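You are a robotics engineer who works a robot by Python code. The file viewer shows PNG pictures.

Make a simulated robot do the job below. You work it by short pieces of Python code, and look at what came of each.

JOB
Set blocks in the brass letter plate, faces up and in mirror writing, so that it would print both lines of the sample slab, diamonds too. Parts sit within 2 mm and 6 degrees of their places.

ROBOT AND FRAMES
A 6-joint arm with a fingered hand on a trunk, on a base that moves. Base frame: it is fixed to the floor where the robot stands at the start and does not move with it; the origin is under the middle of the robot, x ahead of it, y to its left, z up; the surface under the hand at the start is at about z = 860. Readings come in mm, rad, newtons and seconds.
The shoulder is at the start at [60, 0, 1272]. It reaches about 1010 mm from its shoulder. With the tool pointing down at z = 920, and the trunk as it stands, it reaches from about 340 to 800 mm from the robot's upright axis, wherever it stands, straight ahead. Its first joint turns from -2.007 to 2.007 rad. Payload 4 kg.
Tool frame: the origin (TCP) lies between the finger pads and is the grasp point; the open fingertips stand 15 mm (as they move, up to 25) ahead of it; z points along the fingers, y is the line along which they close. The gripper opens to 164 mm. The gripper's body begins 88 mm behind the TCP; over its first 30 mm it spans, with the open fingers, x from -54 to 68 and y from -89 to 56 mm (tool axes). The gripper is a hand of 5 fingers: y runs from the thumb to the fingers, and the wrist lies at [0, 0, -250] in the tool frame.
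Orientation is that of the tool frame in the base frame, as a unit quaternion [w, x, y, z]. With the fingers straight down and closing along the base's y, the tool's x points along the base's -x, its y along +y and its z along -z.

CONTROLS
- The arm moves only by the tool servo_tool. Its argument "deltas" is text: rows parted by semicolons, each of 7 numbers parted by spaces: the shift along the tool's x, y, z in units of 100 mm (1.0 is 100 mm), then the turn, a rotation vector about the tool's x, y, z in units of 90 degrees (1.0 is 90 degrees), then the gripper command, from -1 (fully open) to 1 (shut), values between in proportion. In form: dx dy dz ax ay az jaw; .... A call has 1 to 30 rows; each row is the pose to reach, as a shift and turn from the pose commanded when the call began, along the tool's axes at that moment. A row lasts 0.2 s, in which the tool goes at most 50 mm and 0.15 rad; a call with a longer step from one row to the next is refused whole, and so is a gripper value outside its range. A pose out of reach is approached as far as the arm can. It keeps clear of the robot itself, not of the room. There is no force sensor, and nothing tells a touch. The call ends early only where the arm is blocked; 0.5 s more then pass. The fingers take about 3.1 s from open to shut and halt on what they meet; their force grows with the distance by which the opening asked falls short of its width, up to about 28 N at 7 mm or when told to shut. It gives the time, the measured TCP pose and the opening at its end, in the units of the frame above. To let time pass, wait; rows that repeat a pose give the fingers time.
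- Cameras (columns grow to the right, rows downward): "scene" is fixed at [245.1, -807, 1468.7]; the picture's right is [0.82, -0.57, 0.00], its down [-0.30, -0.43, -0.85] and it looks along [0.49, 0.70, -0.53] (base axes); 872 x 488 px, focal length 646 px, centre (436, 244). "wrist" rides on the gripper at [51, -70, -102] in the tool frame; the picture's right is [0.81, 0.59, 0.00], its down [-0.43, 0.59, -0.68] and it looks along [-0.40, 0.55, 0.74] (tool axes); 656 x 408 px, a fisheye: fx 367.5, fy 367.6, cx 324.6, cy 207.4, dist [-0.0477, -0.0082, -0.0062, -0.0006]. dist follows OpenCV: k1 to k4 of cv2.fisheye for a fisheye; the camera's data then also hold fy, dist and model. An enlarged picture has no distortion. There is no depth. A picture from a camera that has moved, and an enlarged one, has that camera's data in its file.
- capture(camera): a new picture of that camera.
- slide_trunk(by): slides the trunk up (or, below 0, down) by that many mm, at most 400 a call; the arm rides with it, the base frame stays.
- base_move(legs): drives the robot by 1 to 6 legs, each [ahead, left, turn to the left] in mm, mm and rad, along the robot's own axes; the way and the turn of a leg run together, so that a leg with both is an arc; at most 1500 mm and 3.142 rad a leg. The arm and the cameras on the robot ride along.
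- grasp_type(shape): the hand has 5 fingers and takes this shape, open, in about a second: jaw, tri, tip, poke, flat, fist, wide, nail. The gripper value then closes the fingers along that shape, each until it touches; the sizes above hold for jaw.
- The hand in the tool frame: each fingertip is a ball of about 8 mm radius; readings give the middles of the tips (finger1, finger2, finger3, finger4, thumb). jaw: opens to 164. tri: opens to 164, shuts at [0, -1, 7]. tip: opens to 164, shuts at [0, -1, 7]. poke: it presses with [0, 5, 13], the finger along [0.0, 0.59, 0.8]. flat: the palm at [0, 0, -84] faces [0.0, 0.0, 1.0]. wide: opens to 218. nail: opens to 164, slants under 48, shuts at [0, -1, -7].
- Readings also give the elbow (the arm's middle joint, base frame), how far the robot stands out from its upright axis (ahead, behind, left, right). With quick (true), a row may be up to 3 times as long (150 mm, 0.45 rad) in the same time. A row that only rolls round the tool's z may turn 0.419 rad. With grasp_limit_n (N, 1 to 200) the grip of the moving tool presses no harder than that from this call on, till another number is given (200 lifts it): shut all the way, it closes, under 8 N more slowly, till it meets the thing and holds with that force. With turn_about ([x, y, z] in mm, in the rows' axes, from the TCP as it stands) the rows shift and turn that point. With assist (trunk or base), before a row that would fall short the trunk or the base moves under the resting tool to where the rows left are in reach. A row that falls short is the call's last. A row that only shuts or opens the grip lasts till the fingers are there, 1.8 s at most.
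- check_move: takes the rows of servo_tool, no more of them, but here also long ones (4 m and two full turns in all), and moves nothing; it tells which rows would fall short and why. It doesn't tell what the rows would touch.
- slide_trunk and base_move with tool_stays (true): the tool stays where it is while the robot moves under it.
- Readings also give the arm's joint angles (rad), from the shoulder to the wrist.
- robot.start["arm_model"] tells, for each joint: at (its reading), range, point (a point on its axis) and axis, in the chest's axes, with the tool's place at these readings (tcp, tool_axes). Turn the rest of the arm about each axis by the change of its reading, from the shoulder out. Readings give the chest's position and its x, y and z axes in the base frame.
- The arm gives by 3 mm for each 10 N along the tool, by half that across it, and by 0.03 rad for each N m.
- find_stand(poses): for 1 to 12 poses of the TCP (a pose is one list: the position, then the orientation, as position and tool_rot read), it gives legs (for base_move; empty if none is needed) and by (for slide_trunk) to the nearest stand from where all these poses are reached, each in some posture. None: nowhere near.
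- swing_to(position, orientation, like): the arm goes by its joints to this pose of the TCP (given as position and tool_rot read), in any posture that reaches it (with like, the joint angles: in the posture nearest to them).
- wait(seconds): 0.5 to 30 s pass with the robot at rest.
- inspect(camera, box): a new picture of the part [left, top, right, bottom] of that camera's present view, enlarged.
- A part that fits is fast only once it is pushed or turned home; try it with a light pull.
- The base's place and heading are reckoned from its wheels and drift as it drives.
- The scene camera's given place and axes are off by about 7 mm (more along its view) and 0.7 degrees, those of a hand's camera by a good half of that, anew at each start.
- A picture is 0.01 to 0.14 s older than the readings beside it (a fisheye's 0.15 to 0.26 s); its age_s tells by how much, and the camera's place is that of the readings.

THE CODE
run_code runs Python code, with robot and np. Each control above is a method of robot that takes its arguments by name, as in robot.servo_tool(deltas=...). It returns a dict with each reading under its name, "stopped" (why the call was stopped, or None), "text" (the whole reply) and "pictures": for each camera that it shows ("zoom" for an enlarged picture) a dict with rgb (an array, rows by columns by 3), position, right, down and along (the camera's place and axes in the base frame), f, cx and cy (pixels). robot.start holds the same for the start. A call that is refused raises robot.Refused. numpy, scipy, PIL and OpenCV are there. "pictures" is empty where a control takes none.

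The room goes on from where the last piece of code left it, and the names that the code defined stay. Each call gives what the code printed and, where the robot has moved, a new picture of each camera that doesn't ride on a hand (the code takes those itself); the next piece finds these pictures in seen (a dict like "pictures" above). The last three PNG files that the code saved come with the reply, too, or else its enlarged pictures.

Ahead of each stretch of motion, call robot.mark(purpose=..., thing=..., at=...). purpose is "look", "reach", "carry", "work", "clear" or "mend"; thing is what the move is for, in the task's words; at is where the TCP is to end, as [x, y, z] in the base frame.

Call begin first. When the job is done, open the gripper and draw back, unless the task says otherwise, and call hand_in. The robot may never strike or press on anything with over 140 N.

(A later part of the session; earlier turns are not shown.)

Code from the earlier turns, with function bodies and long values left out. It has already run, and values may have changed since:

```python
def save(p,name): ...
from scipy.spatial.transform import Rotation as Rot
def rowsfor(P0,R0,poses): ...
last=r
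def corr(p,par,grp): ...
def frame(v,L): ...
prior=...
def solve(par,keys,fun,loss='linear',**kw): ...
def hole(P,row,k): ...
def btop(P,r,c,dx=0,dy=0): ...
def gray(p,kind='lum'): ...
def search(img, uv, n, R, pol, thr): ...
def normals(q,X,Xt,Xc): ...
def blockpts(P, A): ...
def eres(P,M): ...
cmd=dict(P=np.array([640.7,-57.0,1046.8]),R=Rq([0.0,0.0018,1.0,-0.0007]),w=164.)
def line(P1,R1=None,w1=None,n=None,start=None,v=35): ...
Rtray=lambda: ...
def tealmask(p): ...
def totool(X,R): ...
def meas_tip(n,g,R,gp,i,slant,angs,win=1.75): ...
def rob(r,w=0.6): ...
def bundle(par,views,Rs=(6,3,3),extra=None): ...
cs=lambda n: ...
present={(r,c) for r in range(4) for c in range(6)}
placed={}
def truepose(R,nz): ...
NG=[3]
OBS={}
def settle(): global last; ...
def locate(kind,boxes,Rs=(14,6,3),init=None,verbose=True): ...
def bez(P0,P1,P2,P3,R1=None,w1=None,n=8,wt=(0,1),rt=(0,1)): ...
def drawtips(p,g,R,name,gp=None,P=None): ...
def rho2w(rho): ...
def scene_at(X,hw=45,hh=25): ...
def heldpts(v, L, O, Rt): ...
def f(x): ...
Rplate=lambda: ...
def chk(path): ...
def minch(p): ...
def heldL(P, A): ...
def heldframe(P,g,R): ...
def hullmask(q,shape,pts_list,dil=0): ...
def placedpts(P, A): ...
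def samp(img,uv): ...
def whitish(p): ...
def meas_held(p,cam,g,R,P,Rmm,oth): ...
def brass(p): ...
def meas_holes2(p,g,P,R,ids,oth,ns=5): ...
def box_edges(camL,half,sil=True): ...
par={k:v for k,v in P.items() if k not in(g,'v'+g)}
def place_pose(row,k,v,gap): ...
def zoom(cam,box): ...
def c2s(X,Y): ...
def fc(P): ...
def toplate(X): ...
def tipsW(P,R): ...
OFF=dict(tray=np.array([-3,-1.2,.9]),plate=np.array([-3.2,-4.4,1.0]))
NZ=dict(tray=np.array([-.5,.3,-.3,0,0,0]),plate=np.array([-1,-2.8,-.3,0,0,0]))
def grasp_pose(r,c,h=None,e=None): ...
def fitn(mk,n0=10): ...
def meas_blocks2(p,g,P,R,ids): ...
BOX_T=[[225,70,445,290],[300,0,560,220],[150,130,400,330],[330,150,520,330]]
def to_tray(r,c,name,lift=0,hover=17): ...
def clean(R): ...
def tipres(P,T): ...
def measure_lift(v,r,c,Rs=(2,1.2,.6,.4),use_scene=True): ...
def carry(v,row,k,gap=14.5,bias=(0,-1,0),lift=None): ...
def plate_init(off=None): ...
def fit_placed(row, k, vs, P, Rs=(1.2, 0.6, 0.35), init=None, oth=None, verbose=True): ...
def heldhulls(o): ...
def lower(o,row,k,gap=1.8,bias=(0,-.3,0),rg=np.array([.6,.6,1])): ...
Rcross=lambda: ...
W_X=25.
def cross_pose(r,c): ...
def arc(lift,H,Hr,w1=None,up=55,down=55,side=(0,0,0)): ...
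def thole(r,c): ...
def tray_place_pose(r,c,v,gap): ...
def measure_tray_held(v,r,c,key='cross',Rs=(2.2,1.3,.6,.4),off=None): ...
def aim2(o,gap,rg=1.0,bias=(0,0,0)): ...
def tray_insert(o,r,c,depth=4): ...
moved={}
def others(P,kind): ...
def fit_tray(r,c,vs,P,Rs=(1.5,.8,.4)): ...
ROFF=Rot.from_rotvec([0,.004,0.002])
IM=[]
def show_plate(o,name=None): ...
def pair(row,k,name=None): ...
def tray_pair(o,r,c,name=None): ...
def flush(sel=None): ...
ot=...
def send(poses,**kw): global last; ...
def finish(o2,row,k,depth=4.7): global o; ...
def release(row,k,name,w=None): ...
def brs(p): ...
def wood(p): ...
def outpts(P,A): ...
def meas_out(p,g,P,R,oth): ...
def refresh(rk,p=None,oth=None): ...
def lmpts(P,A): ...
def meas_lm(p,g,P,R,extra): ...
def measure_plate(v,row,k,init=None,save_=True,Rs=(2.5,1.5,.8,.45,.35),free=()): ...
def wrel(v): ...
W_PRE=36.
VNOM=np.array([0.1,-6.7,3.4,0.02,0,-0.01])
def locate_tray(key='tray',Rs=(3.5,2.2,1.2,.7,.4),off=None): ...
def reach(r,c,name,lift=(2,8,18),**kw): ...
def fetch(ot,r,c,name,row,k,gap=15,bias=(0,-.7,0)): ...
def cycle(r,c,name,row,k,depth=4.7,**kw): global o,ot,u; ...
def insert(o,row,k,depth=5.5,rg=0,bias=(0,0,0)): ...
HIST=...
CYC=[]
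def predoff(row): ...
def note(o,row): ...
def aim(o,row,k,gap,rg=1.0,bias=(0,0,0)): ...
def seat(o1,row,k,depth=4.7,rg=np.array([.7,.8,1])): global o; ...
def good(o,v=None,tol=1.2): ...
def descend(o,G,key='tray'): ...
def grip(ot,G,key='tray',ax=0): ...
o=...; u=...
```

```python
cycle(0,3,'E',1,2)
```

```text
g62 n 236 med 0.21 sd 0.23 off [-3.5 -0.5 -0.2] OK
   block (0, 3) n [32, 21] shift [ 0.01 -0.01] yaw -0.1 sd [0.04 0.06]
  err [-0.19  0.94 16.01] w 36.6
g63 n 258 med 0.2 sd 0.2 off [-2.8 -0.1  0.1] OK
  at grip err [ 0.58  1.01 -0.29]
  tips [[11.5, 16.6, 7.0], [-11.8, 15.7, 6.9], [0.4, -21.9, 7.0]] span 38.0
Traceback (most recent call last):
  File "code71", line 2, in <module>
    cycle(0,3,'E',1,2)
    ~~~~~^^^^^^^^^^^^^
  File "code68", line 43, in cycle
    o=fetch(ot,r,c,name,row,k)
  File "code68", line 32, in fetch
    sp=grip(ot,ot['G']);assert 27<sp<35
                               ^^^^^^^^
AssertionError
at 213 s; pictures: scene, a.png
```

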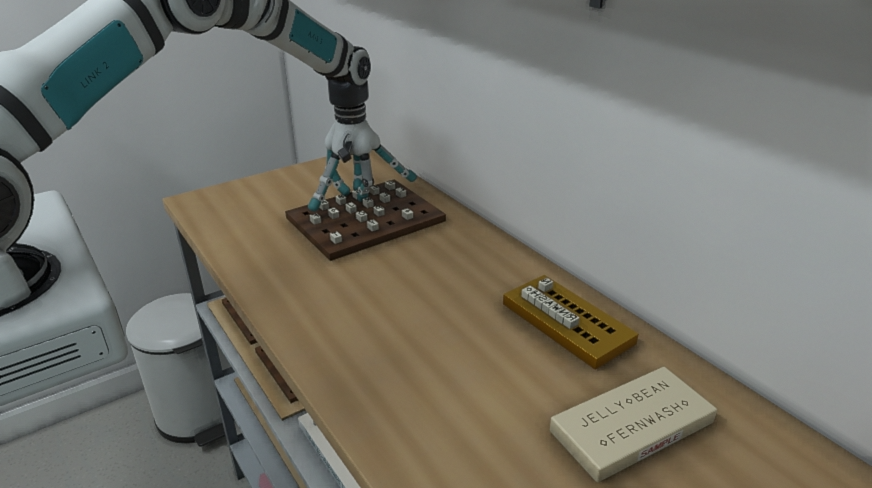

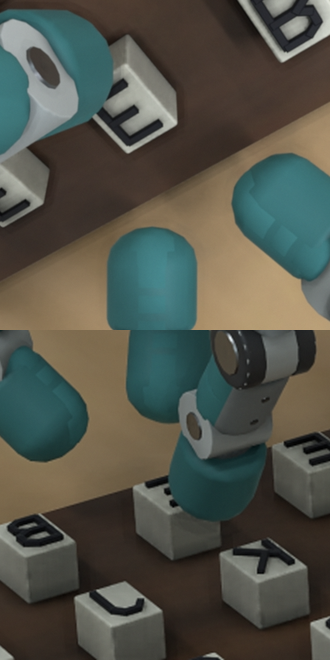

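```python
def span(): T=np.array(last['fingertips']);return (T[1,1]+T[2,1])/2-T[4,1]
settle();print(last['fingertips'],span(),last['gripper_width'])
ot['ps']=[zoom('wrist',BOX_T[0])];tray_pair(ot,0,3);flush()
```

```text
[[110.6, -35.3, -8.0], [7.3, 11.9, 7.3], [-8.6, 11.8, 7.2], [-110.2, -36.1, -8.7], [-0.3, -22.8, 7.1]] 34.650000000000006 20.7
at 213 s; pictures: scene, a.png
```

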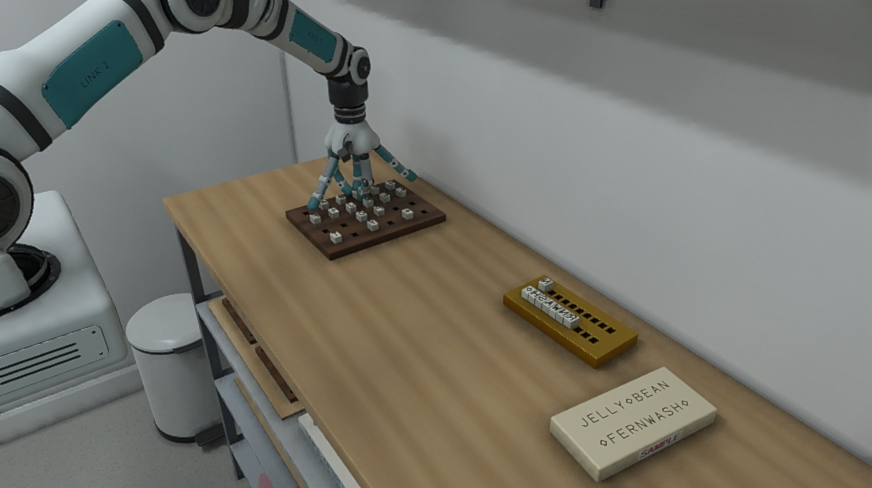

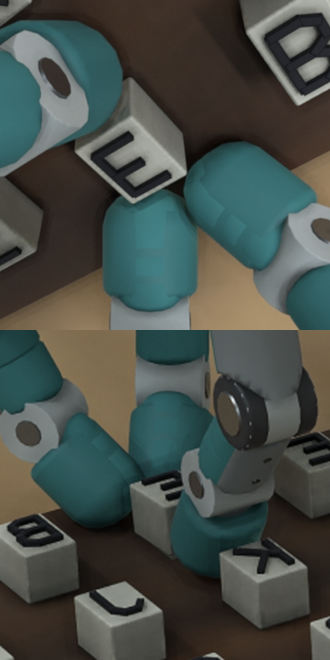

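```python
def firm(lim=32.6):
    for i in range(5):
        if span()<lim: break
        settle()
    print('  tips',np.array(last['fingertips'])[[1,2,4]].tolist(),'span',round(span(),1));return span()
def carry_to(r,c,name,row,k,gap=15,bias=(0,-.7,0)):
    Hp,Hr=place_pose(row,k,VNOM,gap);Hr=ROFF.inv()*Hr
    robot.mark(purpose='carry',thing='block '+name,at=(Hp-[0,0,gap+5]).tolist())
    path=arc((2,7,15,25),Hp+bias-OFF['plate'],Hr,up=45,down=50,side=(-15,0,0))
    send(path);present.discard((r,c));moved.pop((r,c),None);settle();print('  tips',np.array(last['fingertips'])[[1,2,3,4]].tolist())
    o=measure_plate(VNOM,row,k,init=plate_init(),Rs=(2.8,2,1.4,.8,.45,.35));o['ok']=good(o,VNOM,2.6) and abs(o['v'][5])<.11
    return o
def fetch(ot,r,c,name,row,k):
    grip(ot,ot['G']);sp=firm();assert 27<sp<33
    return carry_to(r,c,name,row,k)
try:
    sp=firm();assert 27<sp<33
    o=carry_to(0,3,'E',1,2);o=seat(o,1,2);u=release(1,2,'E');pair(1,2)
finally: flush()
```

```text
tips [[6.0, 6.6, 9.9], [-7.1, 8.8, 8.1], [-0.3, -23.5, 8.0]] span 31.2
  tips [[6.0, 7.4, 7.1], [-6.5, 6.7, 7.4], [-98.6, -31.9, 0.5], [0.6, -22.8, 7.2]]
g64 n [124, 63, 84] [61, 42] med 0.31 [0.23, 0.25] v [ 0.5 -8.3  5. ] [-0.1  1.6 -2.1] | err [-0.77  0.91 13.29] deg [ 1.5 -1.2  1.6] off [-2.9 -3.4  0.4]
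g65 n [116, 56, 77] [43, 47] med 0.34 [0.14, 0.26] v [ 0.7 -8.3  4.8] [-0.2  1.3 -2.1] | err [-0.04 -0.27  2.58] deg [ 0.1 -0.4 -0.3] off [-3.2 -3.9  0.7]
g66 n [131, 46, 54] [30, 13] med 0.32 [0.07, 0.31] v [ 0.3 -8.4  4.9] [-0.5  3.  -1.3] | err [ 0.21  0.33 -4.71] deg [ 1.8 -0.7 -1.1] off [-3.1 -3.8  0.6]
[0.1, -28.2, 7.3]
placed (1, 2) n [26] shift [-0.01  0.08  0.54] deg [-0.1  0.6 -0.6] sd [0.53 0.39 0.51]
at 225 s; pictures: scene, a.png
```

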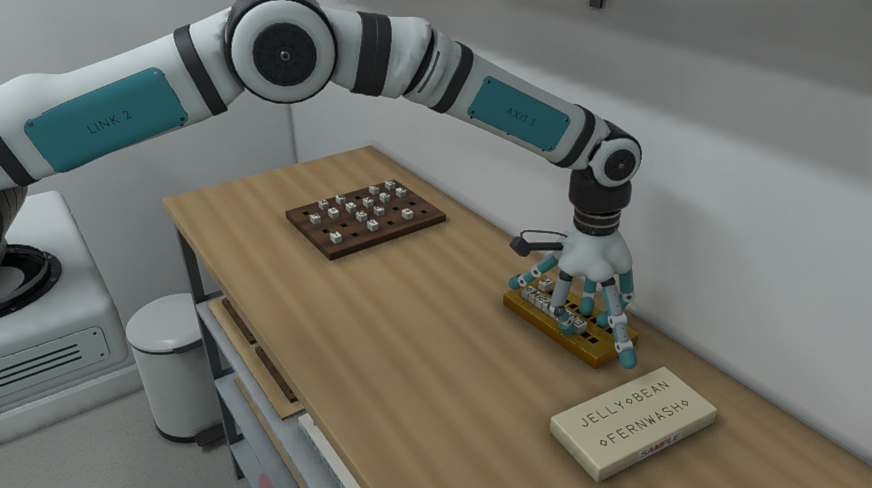

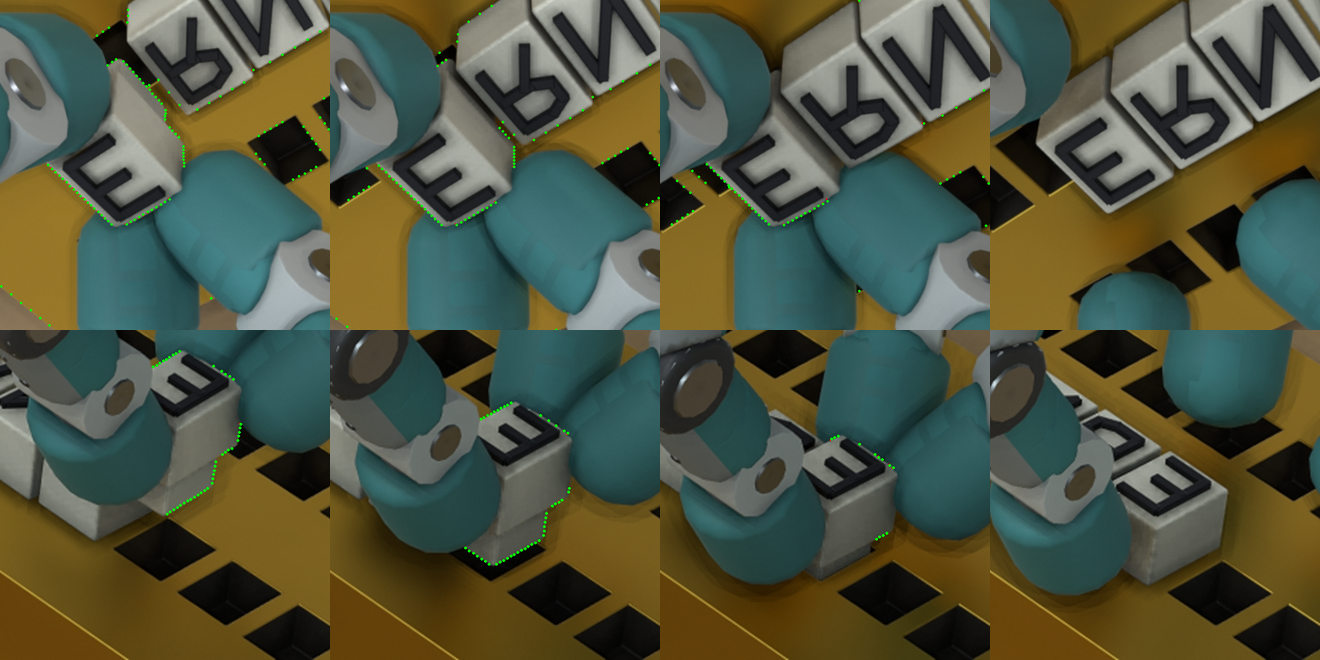

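```python
H_GRIP=4.0;E_OFF=6.7;VNOM=np.array([0.1,-6.6,3.3,0.02,0,-0.01])
cycle(1,0,'F',1,1)
```

```text
g67 n 151 med 0.14 sd 0.31 off [-3.7 -0.9  0.4] OK
   block (1, 0) n [33, 25] shift [ 0.01 -0.01] yaw -0.2 sd [0.04 0.06]
  err [-0.44  0.59 16.67] w 35.5
g68 n 135 med 0.16 sd 0.28 off [-3.6 -1.4  1.3] OK
  at grip err [-0.1  -0.15  0.68]
  tips [[11.6, 15.3, 7.1], [-12.2, 16.4, 7.2], [0.0, -19.7, 7.2]] span 35.6
  tips [[7.0, 10.2, 6.8], [-6.7, 8.6, 6.9], [0.4, -22.2, 7.6]] span 31.6
  tips [[6.4, 8.8, 6.3], [-6.7, 8.6, 6.9], [-100.3, -31.7, 0.1], [-0.3, -20.6, 7.5]]
g69 n [128, 44, 80] [63, 46] med 0.34 [0.16, 0.21] v [-0.3 -5.6  3.2] [2.7 1.7 0.4] | err [ 0.75 -0.59 13.85] deg [ 1.3  1.5 -1. ] off [-2.9 -4.  -0.9]
g70 n [87, 54, 78] [42, 49] med 0.36 [0.25, 0.15] v [-0.3 -5.7  3.2] [2.7 1.7 0.3] | err [-0.18  0.31  2.03] deg [ 0.6  0.5 -0. ] off [-3.2 -3.6 -0.1]
g71 n [87, 47, 63] [35, 14] med 0.37 [0.12, 0.34] v [-0.5 -5.8  3.5] [ 0.7  2.8 -0.9] | err [ 0.7   0.49 -5.31] deg [ 1.7 -1.4  1.2] off [-3.1 -3.5 -0.4]
[0.0, -25.5, 5.5]
placed (1, 1) n [25] shift [-0.08  0.15  0.5 ] deg [ 0.1  0.4 -0.8] sd [0.53 0.39 0.51]
at 247 s; pictures: scene, a.png
```

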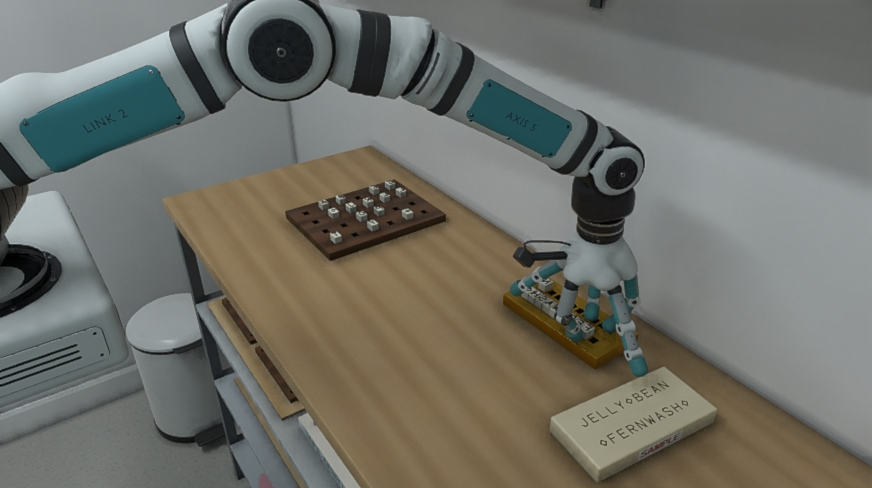

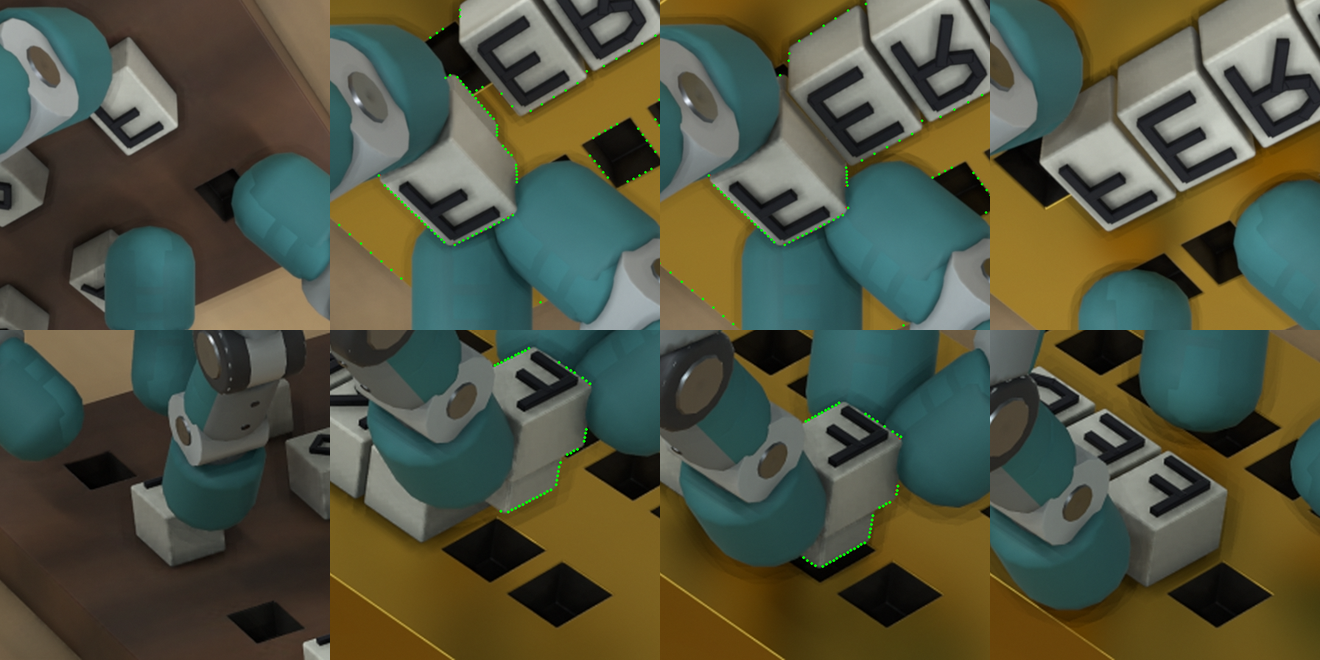

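```python
par['th']=np.array([11.5,14.9,-.8]);prior['th']=(par['th'].copy(),np.ones(3))
def tholepts(P,A):
    L=np.stack([(A[:,1]-2.5)*P['grid'][0]+A[:,2]*P['th'][0]/2,(1.5-A[:,0])*P['grid'][1]+A[:,3]*P['th'][1]/2,P['th'][2]+0*A[:,0]],1);return frame(P['tray'],L)
def meas_tholes(p,g,P,R,oth):
    q=corr(p,P,g);A=[];At=[]
    for r in range(4):
        for c in range(6):
            if (r,c) in present or (r,c) in moved: continue
            if ((thole(r,c)-q['position'])@q['along'])<40: continue
            for a,b in [((-1,-1),(1,-1)),((1,-1),(1,1)),((1,1),(-1,1)),((-1,1),(-1,-1))]:
                a=np.array(a,float);b=np.array(b,float)
                for t in np.linspace(.25,.75,4): A.append([r,c,*(a+(b-a)*t)]);At.append([r,c,*(a+(b-a)*(t+.01))])
    A,At=np.array(A),np.array(At);uv,n=normals(q,tholepts(P,A),tholepts(P,At),tholepts(P,A*[1,1,0,0]));red=gray(p,'red')
    m,ok=search(red,uv,n,R,-1,3);mo=hullmask(q,p['rgb'].shape[:2],oth,6).astype(float);tm=tealmask(p)
    ok&=(samp(mo,m)<.5)&(samp(red,m-3*n)<.75*samp(red,m+4*n))&(samp(tm,m+4*n)<-.1)&(samp(tm,m-4*n)<.12)&(samp(whitish(p),m+4*n)<.5)
    return dict(p=p,g=g,f=tholepts,A=A[ok],m=m[ok],n=n[ok])
def locate_tray(key='tray',Rs=(3,2,1.2,.7,.4),off=None):
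    g='g%d'%NG[0];NG[0]+=1;ps=[zoom('wrist',b) for b in BOX_T];ids=set(present)
    Pg=cmd['P']+(OFF[key] if off is None else off)
    init=np.r_[0.8*(Pg-last['position'])+0.2*NZ[key][:3],0,0,0]
    P=dict(par);P[g]=init;prior[g]=(init.copy(),np.array([1.5,1.5,1.5,.002,.002,.002]));oth=others(P,'b')
    for Rm in Rs:
        Ms=[f for p in ps for f in(meas_blocks2(p,g,P,max(3,int(Rm*p['f']/165)),ids),meas_tholes(p,g,P,max(3,int(Rm*p['f']/165)),oth))];Ms=[M for M in Ms if len(M['A'])]
        P,sd,s=solve(P,[g],lambda P:np.concatenate([rob(eres(P,M)/max(.8,.25*Rm*M['p']['f']/165),.6 if M['f'] is blockpts else .4) for M in Ms]))
    e=np.concatenate([eres(P,M) for M in Ms]);Pt,Rt=truepose(last,P[g])
    o=dict(g=g,ps=ps,Ms=Ms,nz=P[g],R=last,P=Pt,Rot=Rt,cP=cmd['P'].copy(),cR=cmd['R'],par=P,sd=sd[g],n=len(e));OBS[g]=o
    o['ok']=len(e)>40 and np.median(np.abs(e))<.7 and np.abs(Pt-Pg).max()<3 and sd[g][:3].max()<.5
    print(g,'n',[sum(len(M['A']) for M in Ms if M['f'] is f) for f in(blockpts,tholepts)],'med',np.median(np.abs(e)).round(2),'sd',sd[g][:3].max().round(2),'off',(Pt-cmd['P']).round(1),'OK' if o['ok'] else 'BAD')
    return o
oo=OBS['g68'];P=dict(oo['par']);P['th']=par['th'];present.add((1,0))
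Ms=[meas_tholes(p,'g68',P,5,others(P,'b')) for p in oo['ps']];Ms=[M for M in Ms if len(M['A'])];present.discard((1,0))
Ms+=[meas_tholes(scene_at(thole(2,c),45,25),'s',P,4,others(P,'b')) for c in(1,4)]
P,sd,s=solve(P,['th'],lambda P:np.concatenate([rob(eres(P,M)/.8) for M in Ms]));print(P['th'],sd['th'],[(len(M['A']),np.median(np.abs(eres(P,M))).round(2)) for M in Ms])
assert np.abs(P['th']-par['th']).max()<.7
par['th']=P['th']
cycle(1,1,'diamond',1,0)
```

```text
[11.585  14.7419 -0.6341] [0.0671 0.0908 0.0266] [(17, np.float64(0.87)), (10, np.float64(0.32)), (27, np.float64(0.25)), (11, np.float64(0.51)), (85, np.float64(0.17)), (82, np.float64(0.2))]
g72 n [181, 109] med 0.18 sd 0.19 off [-3.7 -0.8  0.6] OK
   block (1, 1) n [32, 33] shift [-0.14 -0.59] yaw -0.7 sd [0.04 0.06]
  err [-0.27  1.26 16.82] w 35.8
g73 n [156, 110] med 0.22 sd 0.17 off [-4.2 -2.   1.3] OK
  at grip err [-0.8  -0.82  0.63]
  tips [[6.8, 8.5, 7.9], [-6.8, 9.2, 7.8], [0.4, -22.2, 7.3]] span 31.0
  tips [[6.8, 8.5, 7.9], [-6.8, 9.2, 7.8], [0.4, -22.2, 7.3]] span 31.0
  tips [[6.9, 9.2, 7.1], [-7.0, 10.0, 7.5], [-101.2, -33.2, -1.0], [-0.1, -21.9, 7.0]]
g74 n [130, 20, 85] [57, 66] med 0.34 [0.15, 0.25] v [-2.5 -5.7  3.5] [0.9 1.6 3.8] | err [ 1.47 -2.27 14.4 ] deg [ 1.6 -0.3 -4.5] off [-2.8 -3.7 -0. ]
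g75 n [81, 35, 72] [40, 63] med 0.41 [0.1, 0.19] v [-2.6 -5.6  3.7] [1.  1.8 3.7] | err [-1.11 -0.69  2.04] deg [ 0.7  0.3 -0.2] off [-4.1 -4.3  0.4]
g76 n [70, 36, 61] [33, 33] med 0.39 [0.15, 0.27] v [-2.5 -5.5  3.5] [1.9 1.4 4.6] | err [-0.61 -0.36 -4.72] deg [ 0.3  1.2 -1.1] off [-3.9 -4.3 -0. ]
[0.5, -25.8, 6.6]
placed (1, 0) n [26] shift [ 0.12 -0.07  0.53] deg [-0.1  0.7 -1. ] sd [0.54 0.38 0.52]
at 269 s; pictures: scene, a.png
```

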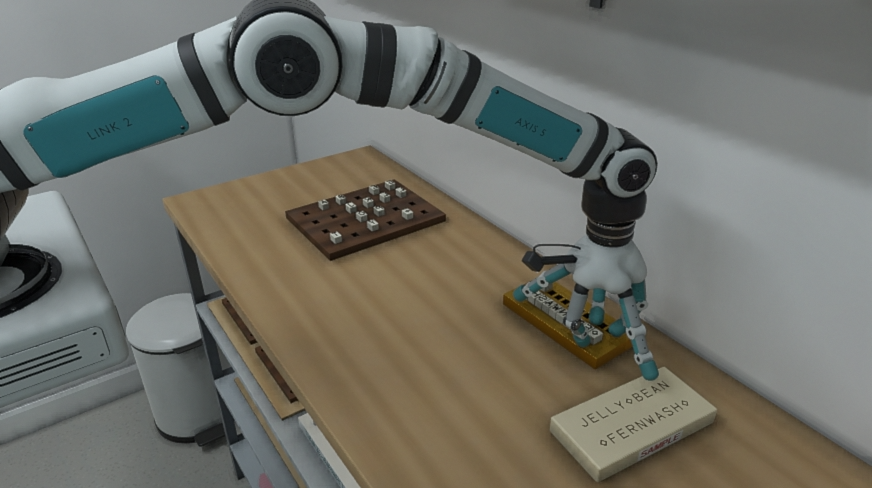

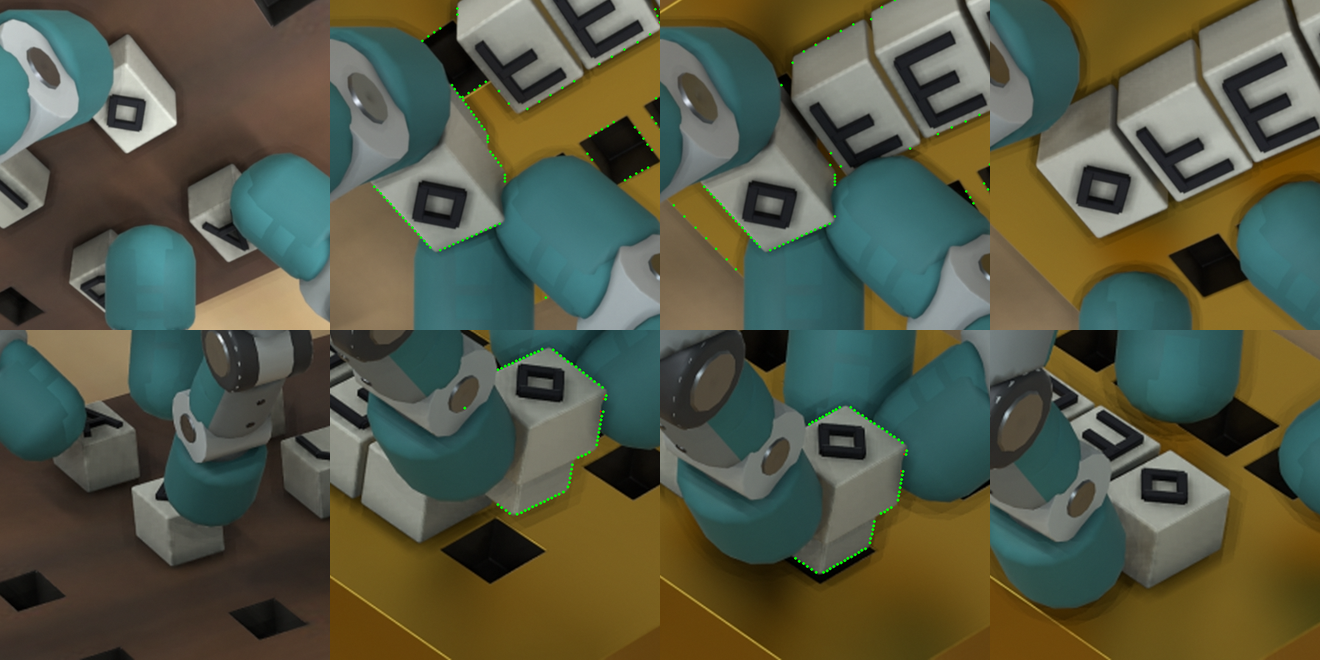

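```python
for nm,Pq,Rr in [('E05',cross_pose(0,5)-OFF['cross'],Rcross()),('E05up',cross_pose(0,5)-OFF['cross']+[0,0,35],Rcross())]+[('far%d'%k,place_pose(0,k,VNOM,z)[0]-OFF['plate'],place_pose(0,k,VNOM,z)[1]) for k in(0,2) for z in(-4,25)]:
    print(nm,Pq.round(0),robot.check_move(deltas=rowsfor(cmd['P'],cmd['R'],[(Pq,Rr,0)]))['text'].split('\nfingertips')[0])
def cross_reach(r,c,name,lift=(2,8,18),**kw):
    G=cross_pose(r,c);H=G+[0,0,17]-OFF['cross']
    robot.mark(purpose='reach',thing='block '+name+' by the wall',at=G.tolist())
    send(arc(lift,H,Rcross(),W_X,**kw));settle()
    for rk in list(placed)[-2:]: refresh(rk)
    ot=locate_tray('cross');ot['G']=G;print('  err',(ot['P']-G).round(2),'w',last['gripper_width']);tray_pair(ot,r,c);return ot
try: ot=cross_reach(1,5,'L',side=(-25,0,0))
finally: flush()
save(scene_at(hole(par,1,4)+[15,0,5],75,42),'b.png')
```

```text
E05 [874. 233. 891.] every row is in reach
E05up [874. 233. 926.] every row is in reach
far0 [ 884. -355.  902.] every row is in reach
far0 [ 884. -355.  931.] every row is in reach
far2 [ 884. -326.  902.] every row is in reach
far2 [ 884. -326.  931.] every row is in reach
g77 n [178, 10] med 0.26 sd 0.21 off [-3.6 -1.2 -0.2] OK
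  err [-0.23  0.08 16.27] w 24.4
at 275 s; pictures: scene, a.png, b.png
```

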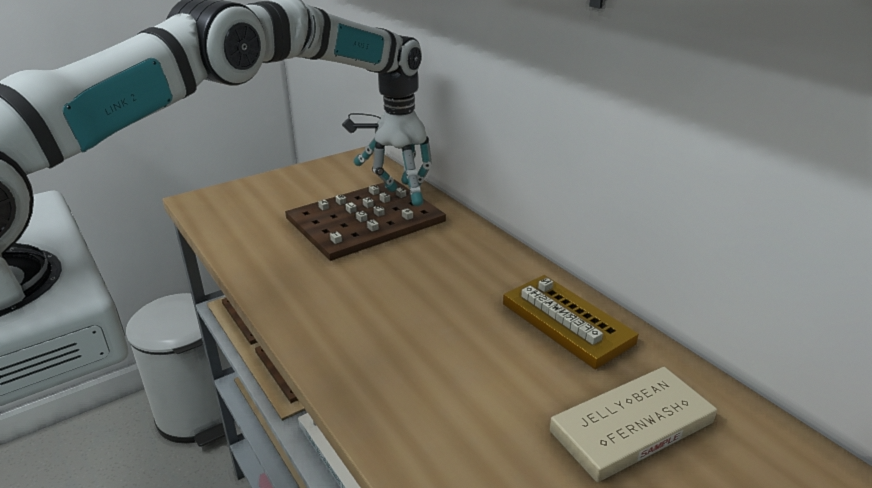

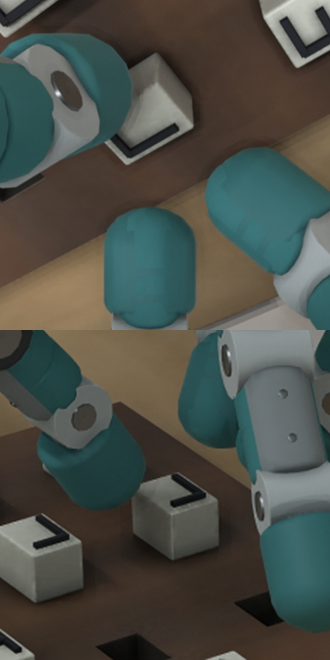

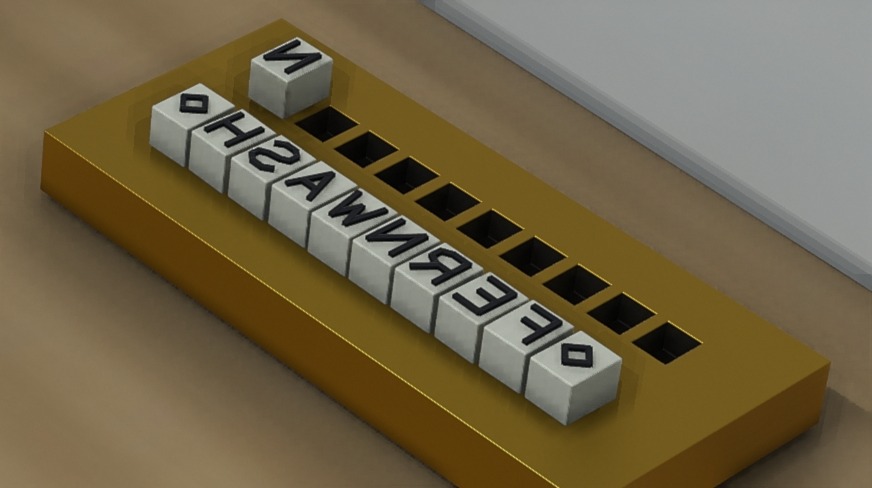

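```python
VX=np.array([0.1,-2.5,2.6,0,0,-np.pi/2])
def tray_insert(o,r,c,depth=4):
    Pn,Rn=aim2(o,-depth,np.array([0,0,1.]));off=o['P']-o['cP'];Pn=Pn+.6*(off-OFF['cross']);P0=cmd['P'].copy();d=Pn-P0
    send([(P0+d*f,Rn,cmd['w']) for f in([.8,.8,.15],[1,1,.42],[1,1,.66],[1,1,.82],[1,1,.94],[1,1,1])]);settle()
    return measure_tray_held(o['v'],r,c,Rs=(1.5,.8,.4))
def relocate(ot,r,c,name,r2,c2):
    global o
    grip(ot,ot['G'],'cross',1);sp=firm(28.6);assert 23<sp<29
    Hp,Hr=tray_place_pose(r2,c2,VX,14)
    robot.mark(purpose='carry',thing='block %s, to a tray hole clear of the wall'%name,at=(Hp-[0,0,18]).tolist())
    send(arc((2,7,15,24),Hp-OFF['cross'],Hr,up=14,down=12));present.discard((r,c));settle()
    o=o1=measure_tray_held(VX,r2,c2)
    assert o1['ok'] and len(o1['Mb'])==2 and min(len(M['A']) for M in o1['Mb'])>20 and np.abs(o1['err'][:2]).max()<2.5 and np.abs(o1['rerr']).max()<.09
    o=tray_insert(o1,r2,c2,4.3)
    assert o['err'][2]<-2.8 and np.abs(o['v'][:3]-o1['v'][:3]).max()<1.2
    robot.mark(purpose='clear',thing='block '+name,at=(cmd['P']+[0,0,18]).tolist())
    send([(cmd['P'],cmd['R'],W_X)]);moved[(r2,c2)]=name
try:
    relocate(ot,1,5,'L',2,4)
    ot=cross_reach(0,5,'E',lift=(2,8,16),up=14,down=16)
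finally: flush()
```

```text
g78 n [185, 27] med 0.3 sd 0.19 off [-2.5 -1.7  0.9] OK
  at grip err [ 0.96 -0.41  0.6 ]
  tips [[7.3, 11.0, 5.6], [-8.9, 13.8, 5.4], [0.2, -15.0, 6.1]] span 27.4
  tips [[7.3, 11.0, 5.6], [-8.9, 13.8, 5.4], [0.2, -15.0, 6.1]] span 27.4
g79 n [151, 95] med 0.28 sd 0.18 off [-3.6 -1.7  0.6] OK
   n [66, 56] med [0.37, 0.22] v [ 0.46 -1.32  2.54] [  2.7   4.  -94.4] sd [0.08 0.09 0.05 0.01 0.01 0.01]
   end err [-0.62  0.03 14.19] rot deg [0.5 4.3 4.5]
g80 n [179, 52] med 0.23 sd 0.15 off [-3.8 -1.7  0.8] OK
   n [49, 11] med [0.43, 0.95] v [ 1.31 -1.6   2.03] [  6.5   2.7 -93.9] sd [0.13 0.15 0.11 0.01 0.02 0.01]
   end err [-1.13 -0.44 -3.46] rot deg [-2.1  5.9 -0.4]
g81 n [89, 8] med 0.16 sd 0.26 off [-2.7 -0.3  0.2] OK
  err [ 0.65  1.05 16.6 ] w 25.3
at 287 s; pictures: scene, a.png
```

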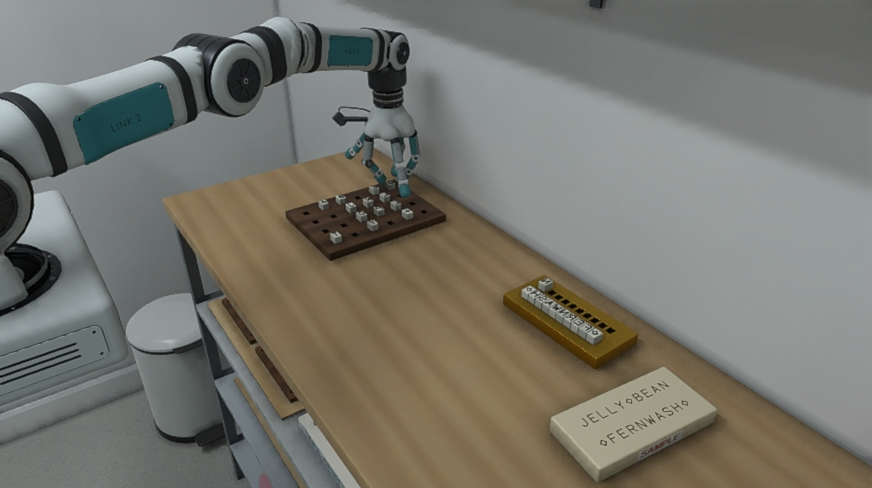

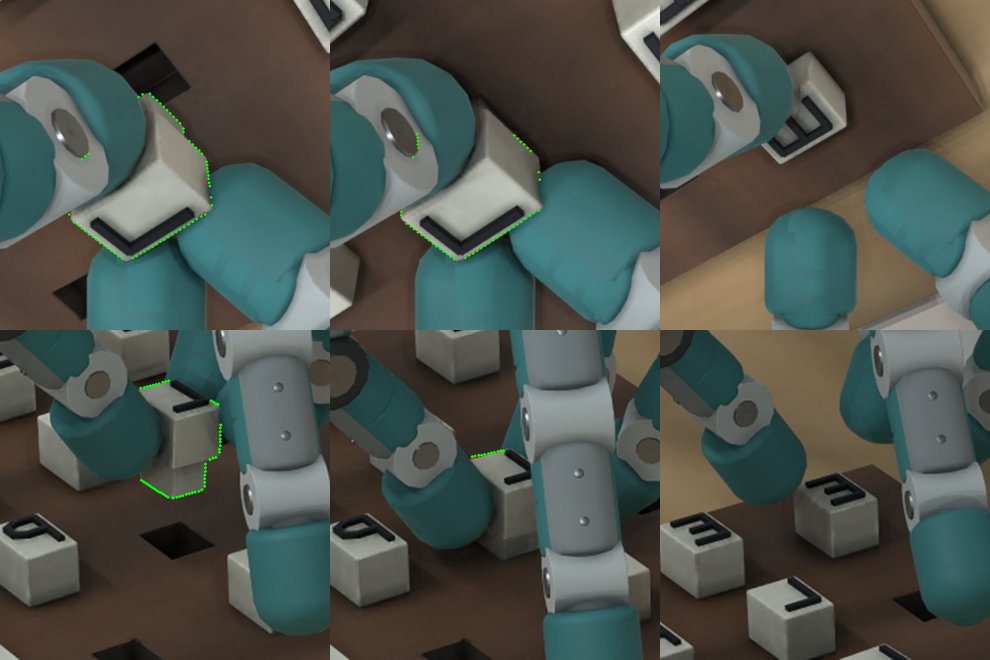

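```python
ot['G']=ot['G']+[.6,0,0]
try:
    relocate(ot,0,5,'E',0,3)
    ot=reach(0,1,'A',up=25,down=22)
finally: flush()
save(scene_at(btop(par,1,3),75,42),'b.png')
```

```text
g82 n [93, 30] med 0.14 sd 0.21 off [-4.2 -0.5  0.6] OK
  at grip err [-0.98  0.42  0.2 ]
  tips [[8.0, 11.7, 6.8], [-8.1, 10.7, 6.2], [0.0, -15.1, 6.8]] span 26.3
  tips [[8.0, 11.7, 6.8], [-8.1, 10.7, 6.2], [0.0, -15.1, 6.8]] span 26.3
g83 n [88, 46] med 0.22 sd 0.24 off [-3.9 -1.   0.6] OK
   n [68, 32] med [0.23, 0.33] v [-0.22 -1.61  3.54] [ -1.3   2.5 -90.2] sd [0.09 0.1  0.07 0.01 0.01 0.01]
   end err [ 0.08  0.92 13.14] rot deg [2.5 0.8 0.2]
g84 n [126, 19] med 0.15 sd 0.19 off [-2.9 -1.3  0.2] OK
   n [68, 10] med [0.81, 0.14] v [-1.34 -0.34  4.95] [ -1.2   5.1 -89.6] sd [0.1  0.13 0.08 0.01 0.01 0.01]
   end err [ 1.3  -0.64 -6.07] rot deg [ 4.1  2.5 -0.3]
Traceback (most recent call last):
  File "code78", line 4, in <module>
    relocate(ot,0,5,'E',0,3)
    ~~~~~~~~^^^^^^^^^^^^^^^^
  File "code77", line 16, in relocate
    assert o['err'][2]<-2.8 and np.abs(o['v'][:3]-o1['v'][:3]).max()<1.2
           ^^^^^^^^^^^^^^^^^^^^^^^^^^^^^^^^^^^^^^^^^^^^^^^^^^^^^^^^^^^^^
AssertionError
at 296 s; pictures: scene, a.png
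```

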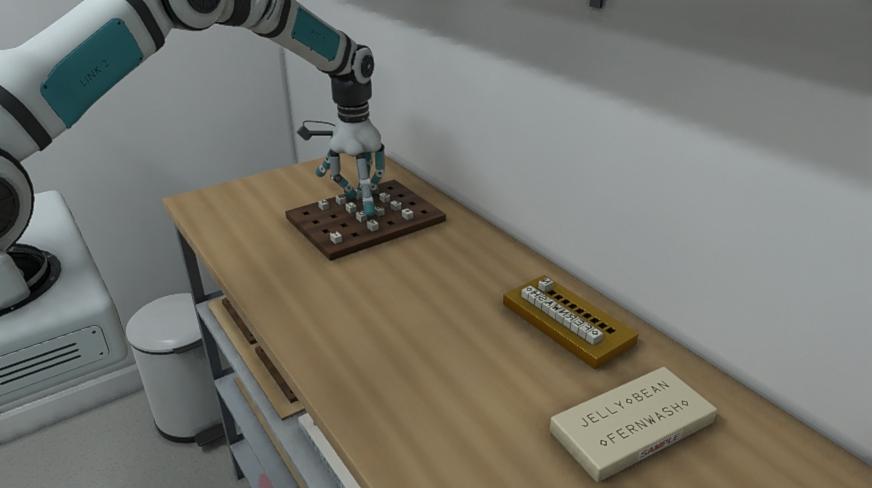

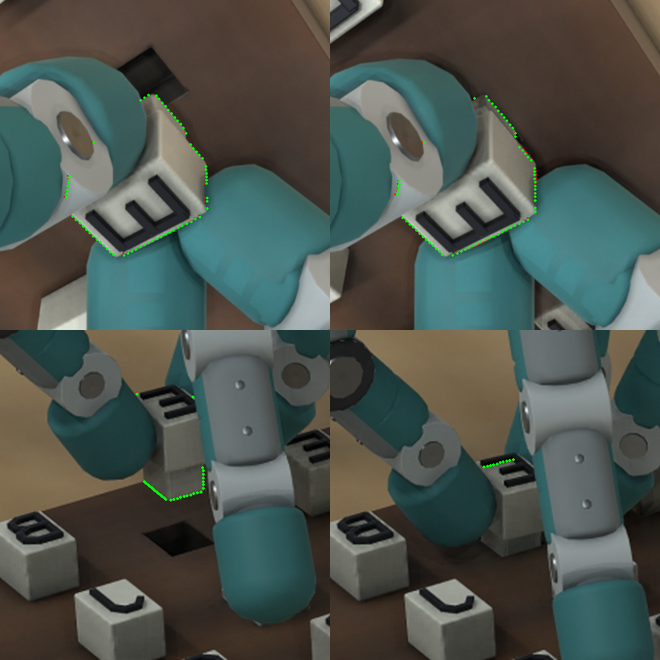

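```python
robot.mark(purpose='clear',thing='block E',at=(cmd['P']+[0,0,18]).tolist())
send([(cmd['P'],cmd['R'],W_X)]);moved[(0,3)]='E'
try: ot=reach(0,1,'A',up=25,down=22)
finally: flush()
save(scene_at(btop(par,1,3),75,42),'b.png')
```

```text
g85 n [103, 56] med 0.19 sd 0.26 off [-3.7 -0.9  0.2] OK
   block (0, 1) n [33, 21] shift [ 0.01 -0.  ] yaw -0.1 sd [0.04 0.06]
  err [-0.38  0.5  16.43] w 36.1
at 302 s; pictures: scene, a.png, b.png
```

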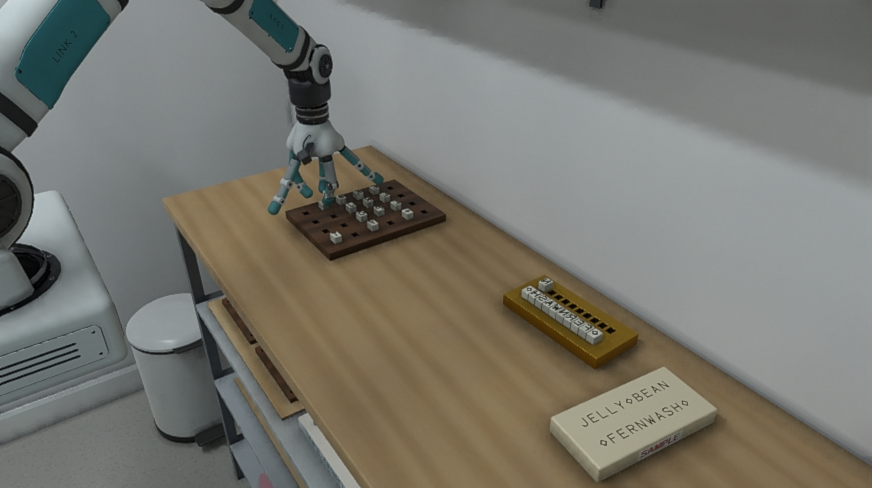

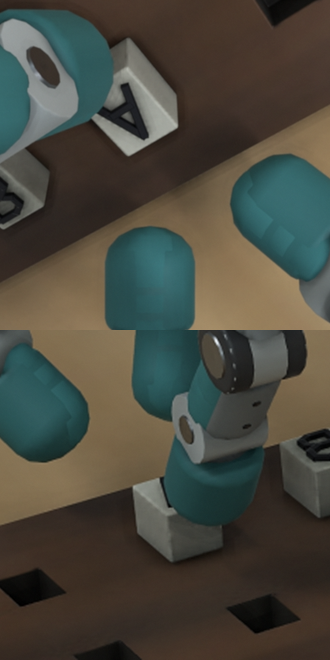

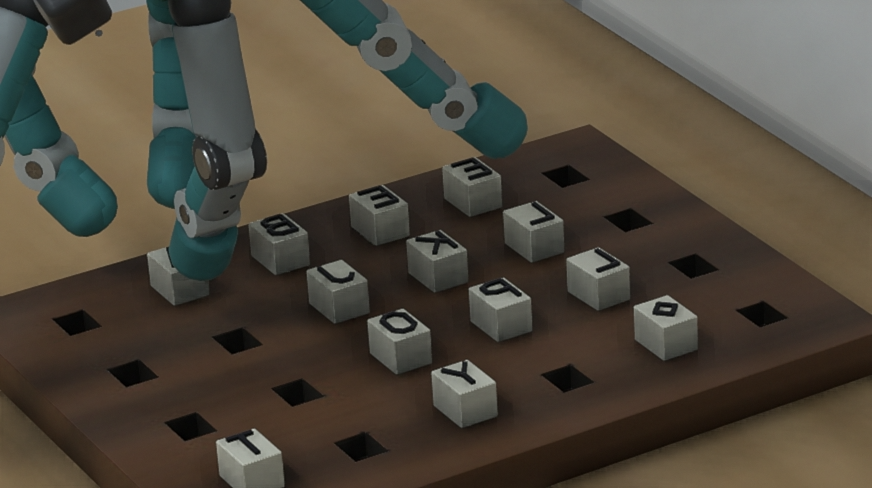

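```python
def seat(o1,row,k,depth=4.7,rg=np.array([.7,.8,1])):
    global o
    assert o1['ok'];CYC.clear();note(o1,row);oa=dict(o1);rg=rg.copy()
    if row==0:
        roll=(o1['Rot']*Rplate().inv()).as_rotvec()[0];dx=-.7*o1['rerr'][0]
        if k>=6: dx=min(dx,np.radians(-.8)-roll)
        if k<=3: dx=max(dx,np.radians(.8)-roll)
        dx=np.clip(dx,np.radians(-1.5)-o1['rerr'][0],np.radians(2.5)-o1['rerr'][0])
        oa['rerr']=np.r_[-dx,o1['rerr'][1:]];rg[0]=1
    o=o2=lower(oa,row,k,gap=1.9,rg=rg,bias=(0,-.15,0));ok=good(o2,o1['v'],1.0)
    assert ok and np.abs(o2['err'][:2]).max()<1.8 and o2['err'][2]>.1 and abs(o2['rerr'][2])<.035,'check at mouth'
    note(o2,row)
    o=o3=insert(o2,row,k,depth,bias=(0,0,0),rg=np.array([0,0,1.]) if abs(o2['rerr'][2])>.017 else 0)
    assert o3['err'][2]<-2.1 and np.abs(o3['v'][:3]-o2['v'][:3]).max()<1.2,'not in'
    note(o3,row);o3['v']=o2['v'];return o3
def place_far(r,c,name,k,ot_=None):
    global o,ot,u,W_PRE
    try:
        W_PRE=cmd['w'] if cmd['w']>=34 else max(35.,cmd['w']+3.2)
        ot=ot_ or reach(r,c,name,side=(-15,0,0))
        o=fetch(ot,r,c,name,0,k)
        o=seat(o,0,k,3.7)
        u=release(0,k,name,wrel(o['v']));pair(0,k)
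    finally:
        flush()
        for g in list(OBS)[:-8]: OBS[g]={k_:OBS[g][k_] for k_ in('P','Rot','cP','cR') if k_ in OBS[g]}
place_far(0,1,'A',8,ot)
```

```text
g86 n [105, 60] med 0.18 sd 0.23 off [-3.6 -2.   1. ] OK
  at grip err [-0.19 -0.77  0.42]
  tips [[11.5, 15.8, 7.4], [-12.3, 15.4, 7.4], [-0.6, -19.5, 7.0]] span 35.1
  tips [[7.4, 9.2, 7.0], [-7.3, 9.3, 7.0], [-0.4, -20.3, 7.2]] span 29.6
  tips [[7.4, 9.2, 7.0], [-7.3, 9.3, 7.0], [-97.0, -30.5, 1.2], [-0.4, -20.3, 7.2]]
g87 n [42, 89, 113] [59, 51] med 0.41 [0.07, 0.12] v [-1.  -5.9  3.2] [1.9 0.4 2.6] | err [ 0.68 -1.87 14.63] deg [ 0.2  0.7 -3.3] off [-2.9 -4.3 -0.1]
g88 n [55, 67, 95] [39, 48] med 0.38 [0.11, 0.13] v [-1.1 -5.9  3.2] [1.7 0.5 2.5] | err [-0.12  0.47  1.68] deg [-0.1 -0.   0.2] off [-3.2 -3.5 -0.2]
g89 n [84, 61, 68] [34, 22] med 0.33 [0.11, 0.31] v [-1.1 -5.9  3.2] [2.1 0.8 2.6] | err [-0.22  0.52 -3.62] deg [0.2 0.3 0. ] off [-3.2 -3.3 -0.1]
[0.8, -26.7, 5.7]
placed (0, 8) n [15] shift [-0.1   0.13  0.66] deg [ 0.3 -0.  -0.3] sd [0.51 0.44 0.48]
at 318 s; pictures: scene, a.png
```

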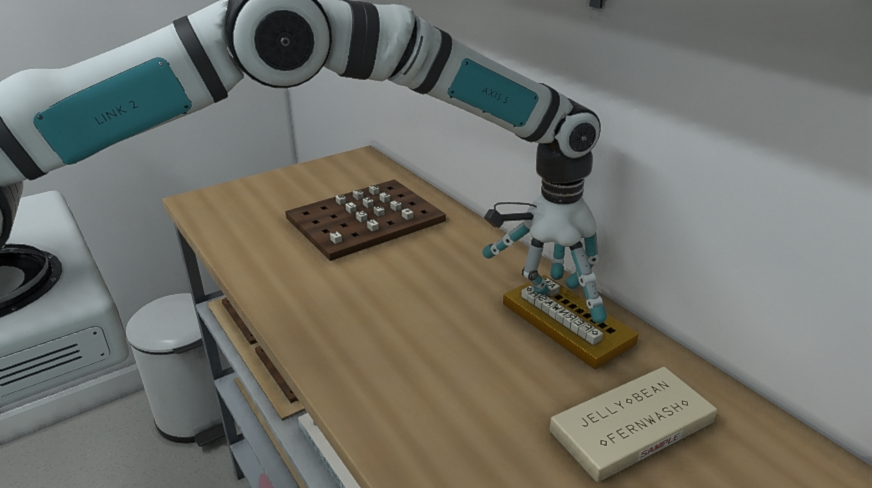

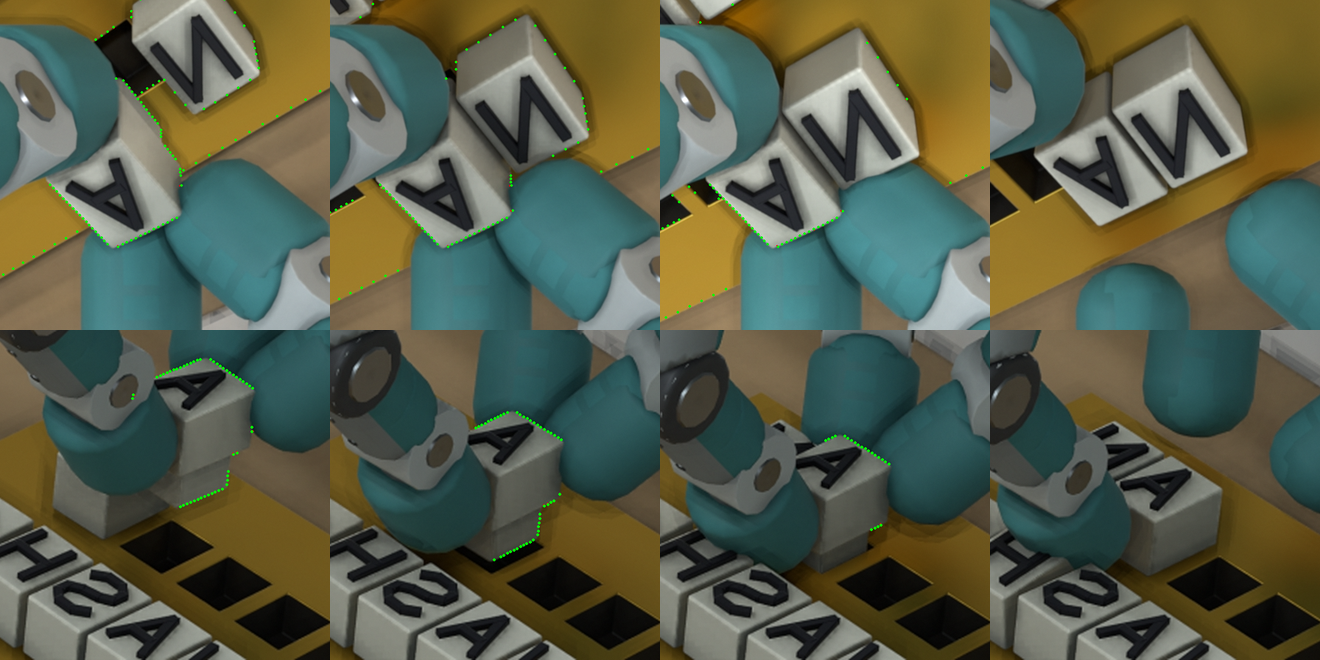

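```python
W_PRE=cmd['w'] if cmd['w']>=34 else max(35.,cmd['w']+3.2)
ot=reach(0,4,'E',side=(-15,0,0))
save(scene_at(hole(par,1,7)+[15,0,5],45,25),'b.png')
for rk in [(1,9),(1,8),(1,7)]: fit_placed(*rk,[(scene_at(hole(par,*rk)+[0,0,10],38,21),'s')],par,init=np.array([0,0,.6,0,0,0]))
flush()
```

```text
g90 n [124, 14] med 0.2 sd 0.21 off [-3.3  0.4 -0.7] OK
   block (0, 4) n [31, 18] shift [ 0.   -0.01] yaw -0.2 sd [0.05 0.06]
  err [-0.05  1.89 15.53] w 33.6
placed (1, 9) n [32] shift [-0.16  0.3   0.46] deg [-0.2  0.8  0.4] sd [0.48 0.46 0.47]
placed (1, 8) n [16] shift [-0.01 -0.    0.27] deg [-0.1  1.6  0.1] sd [0.63 0.7  0.62]
placed (1, 7) n [16] shift [ 0.04 -0.    0.45] deg [ 0.8  1.6 -1.1] sd [0.63 0.7  0.63]
at 323 s; pictures: scene, b.png, a.png
```

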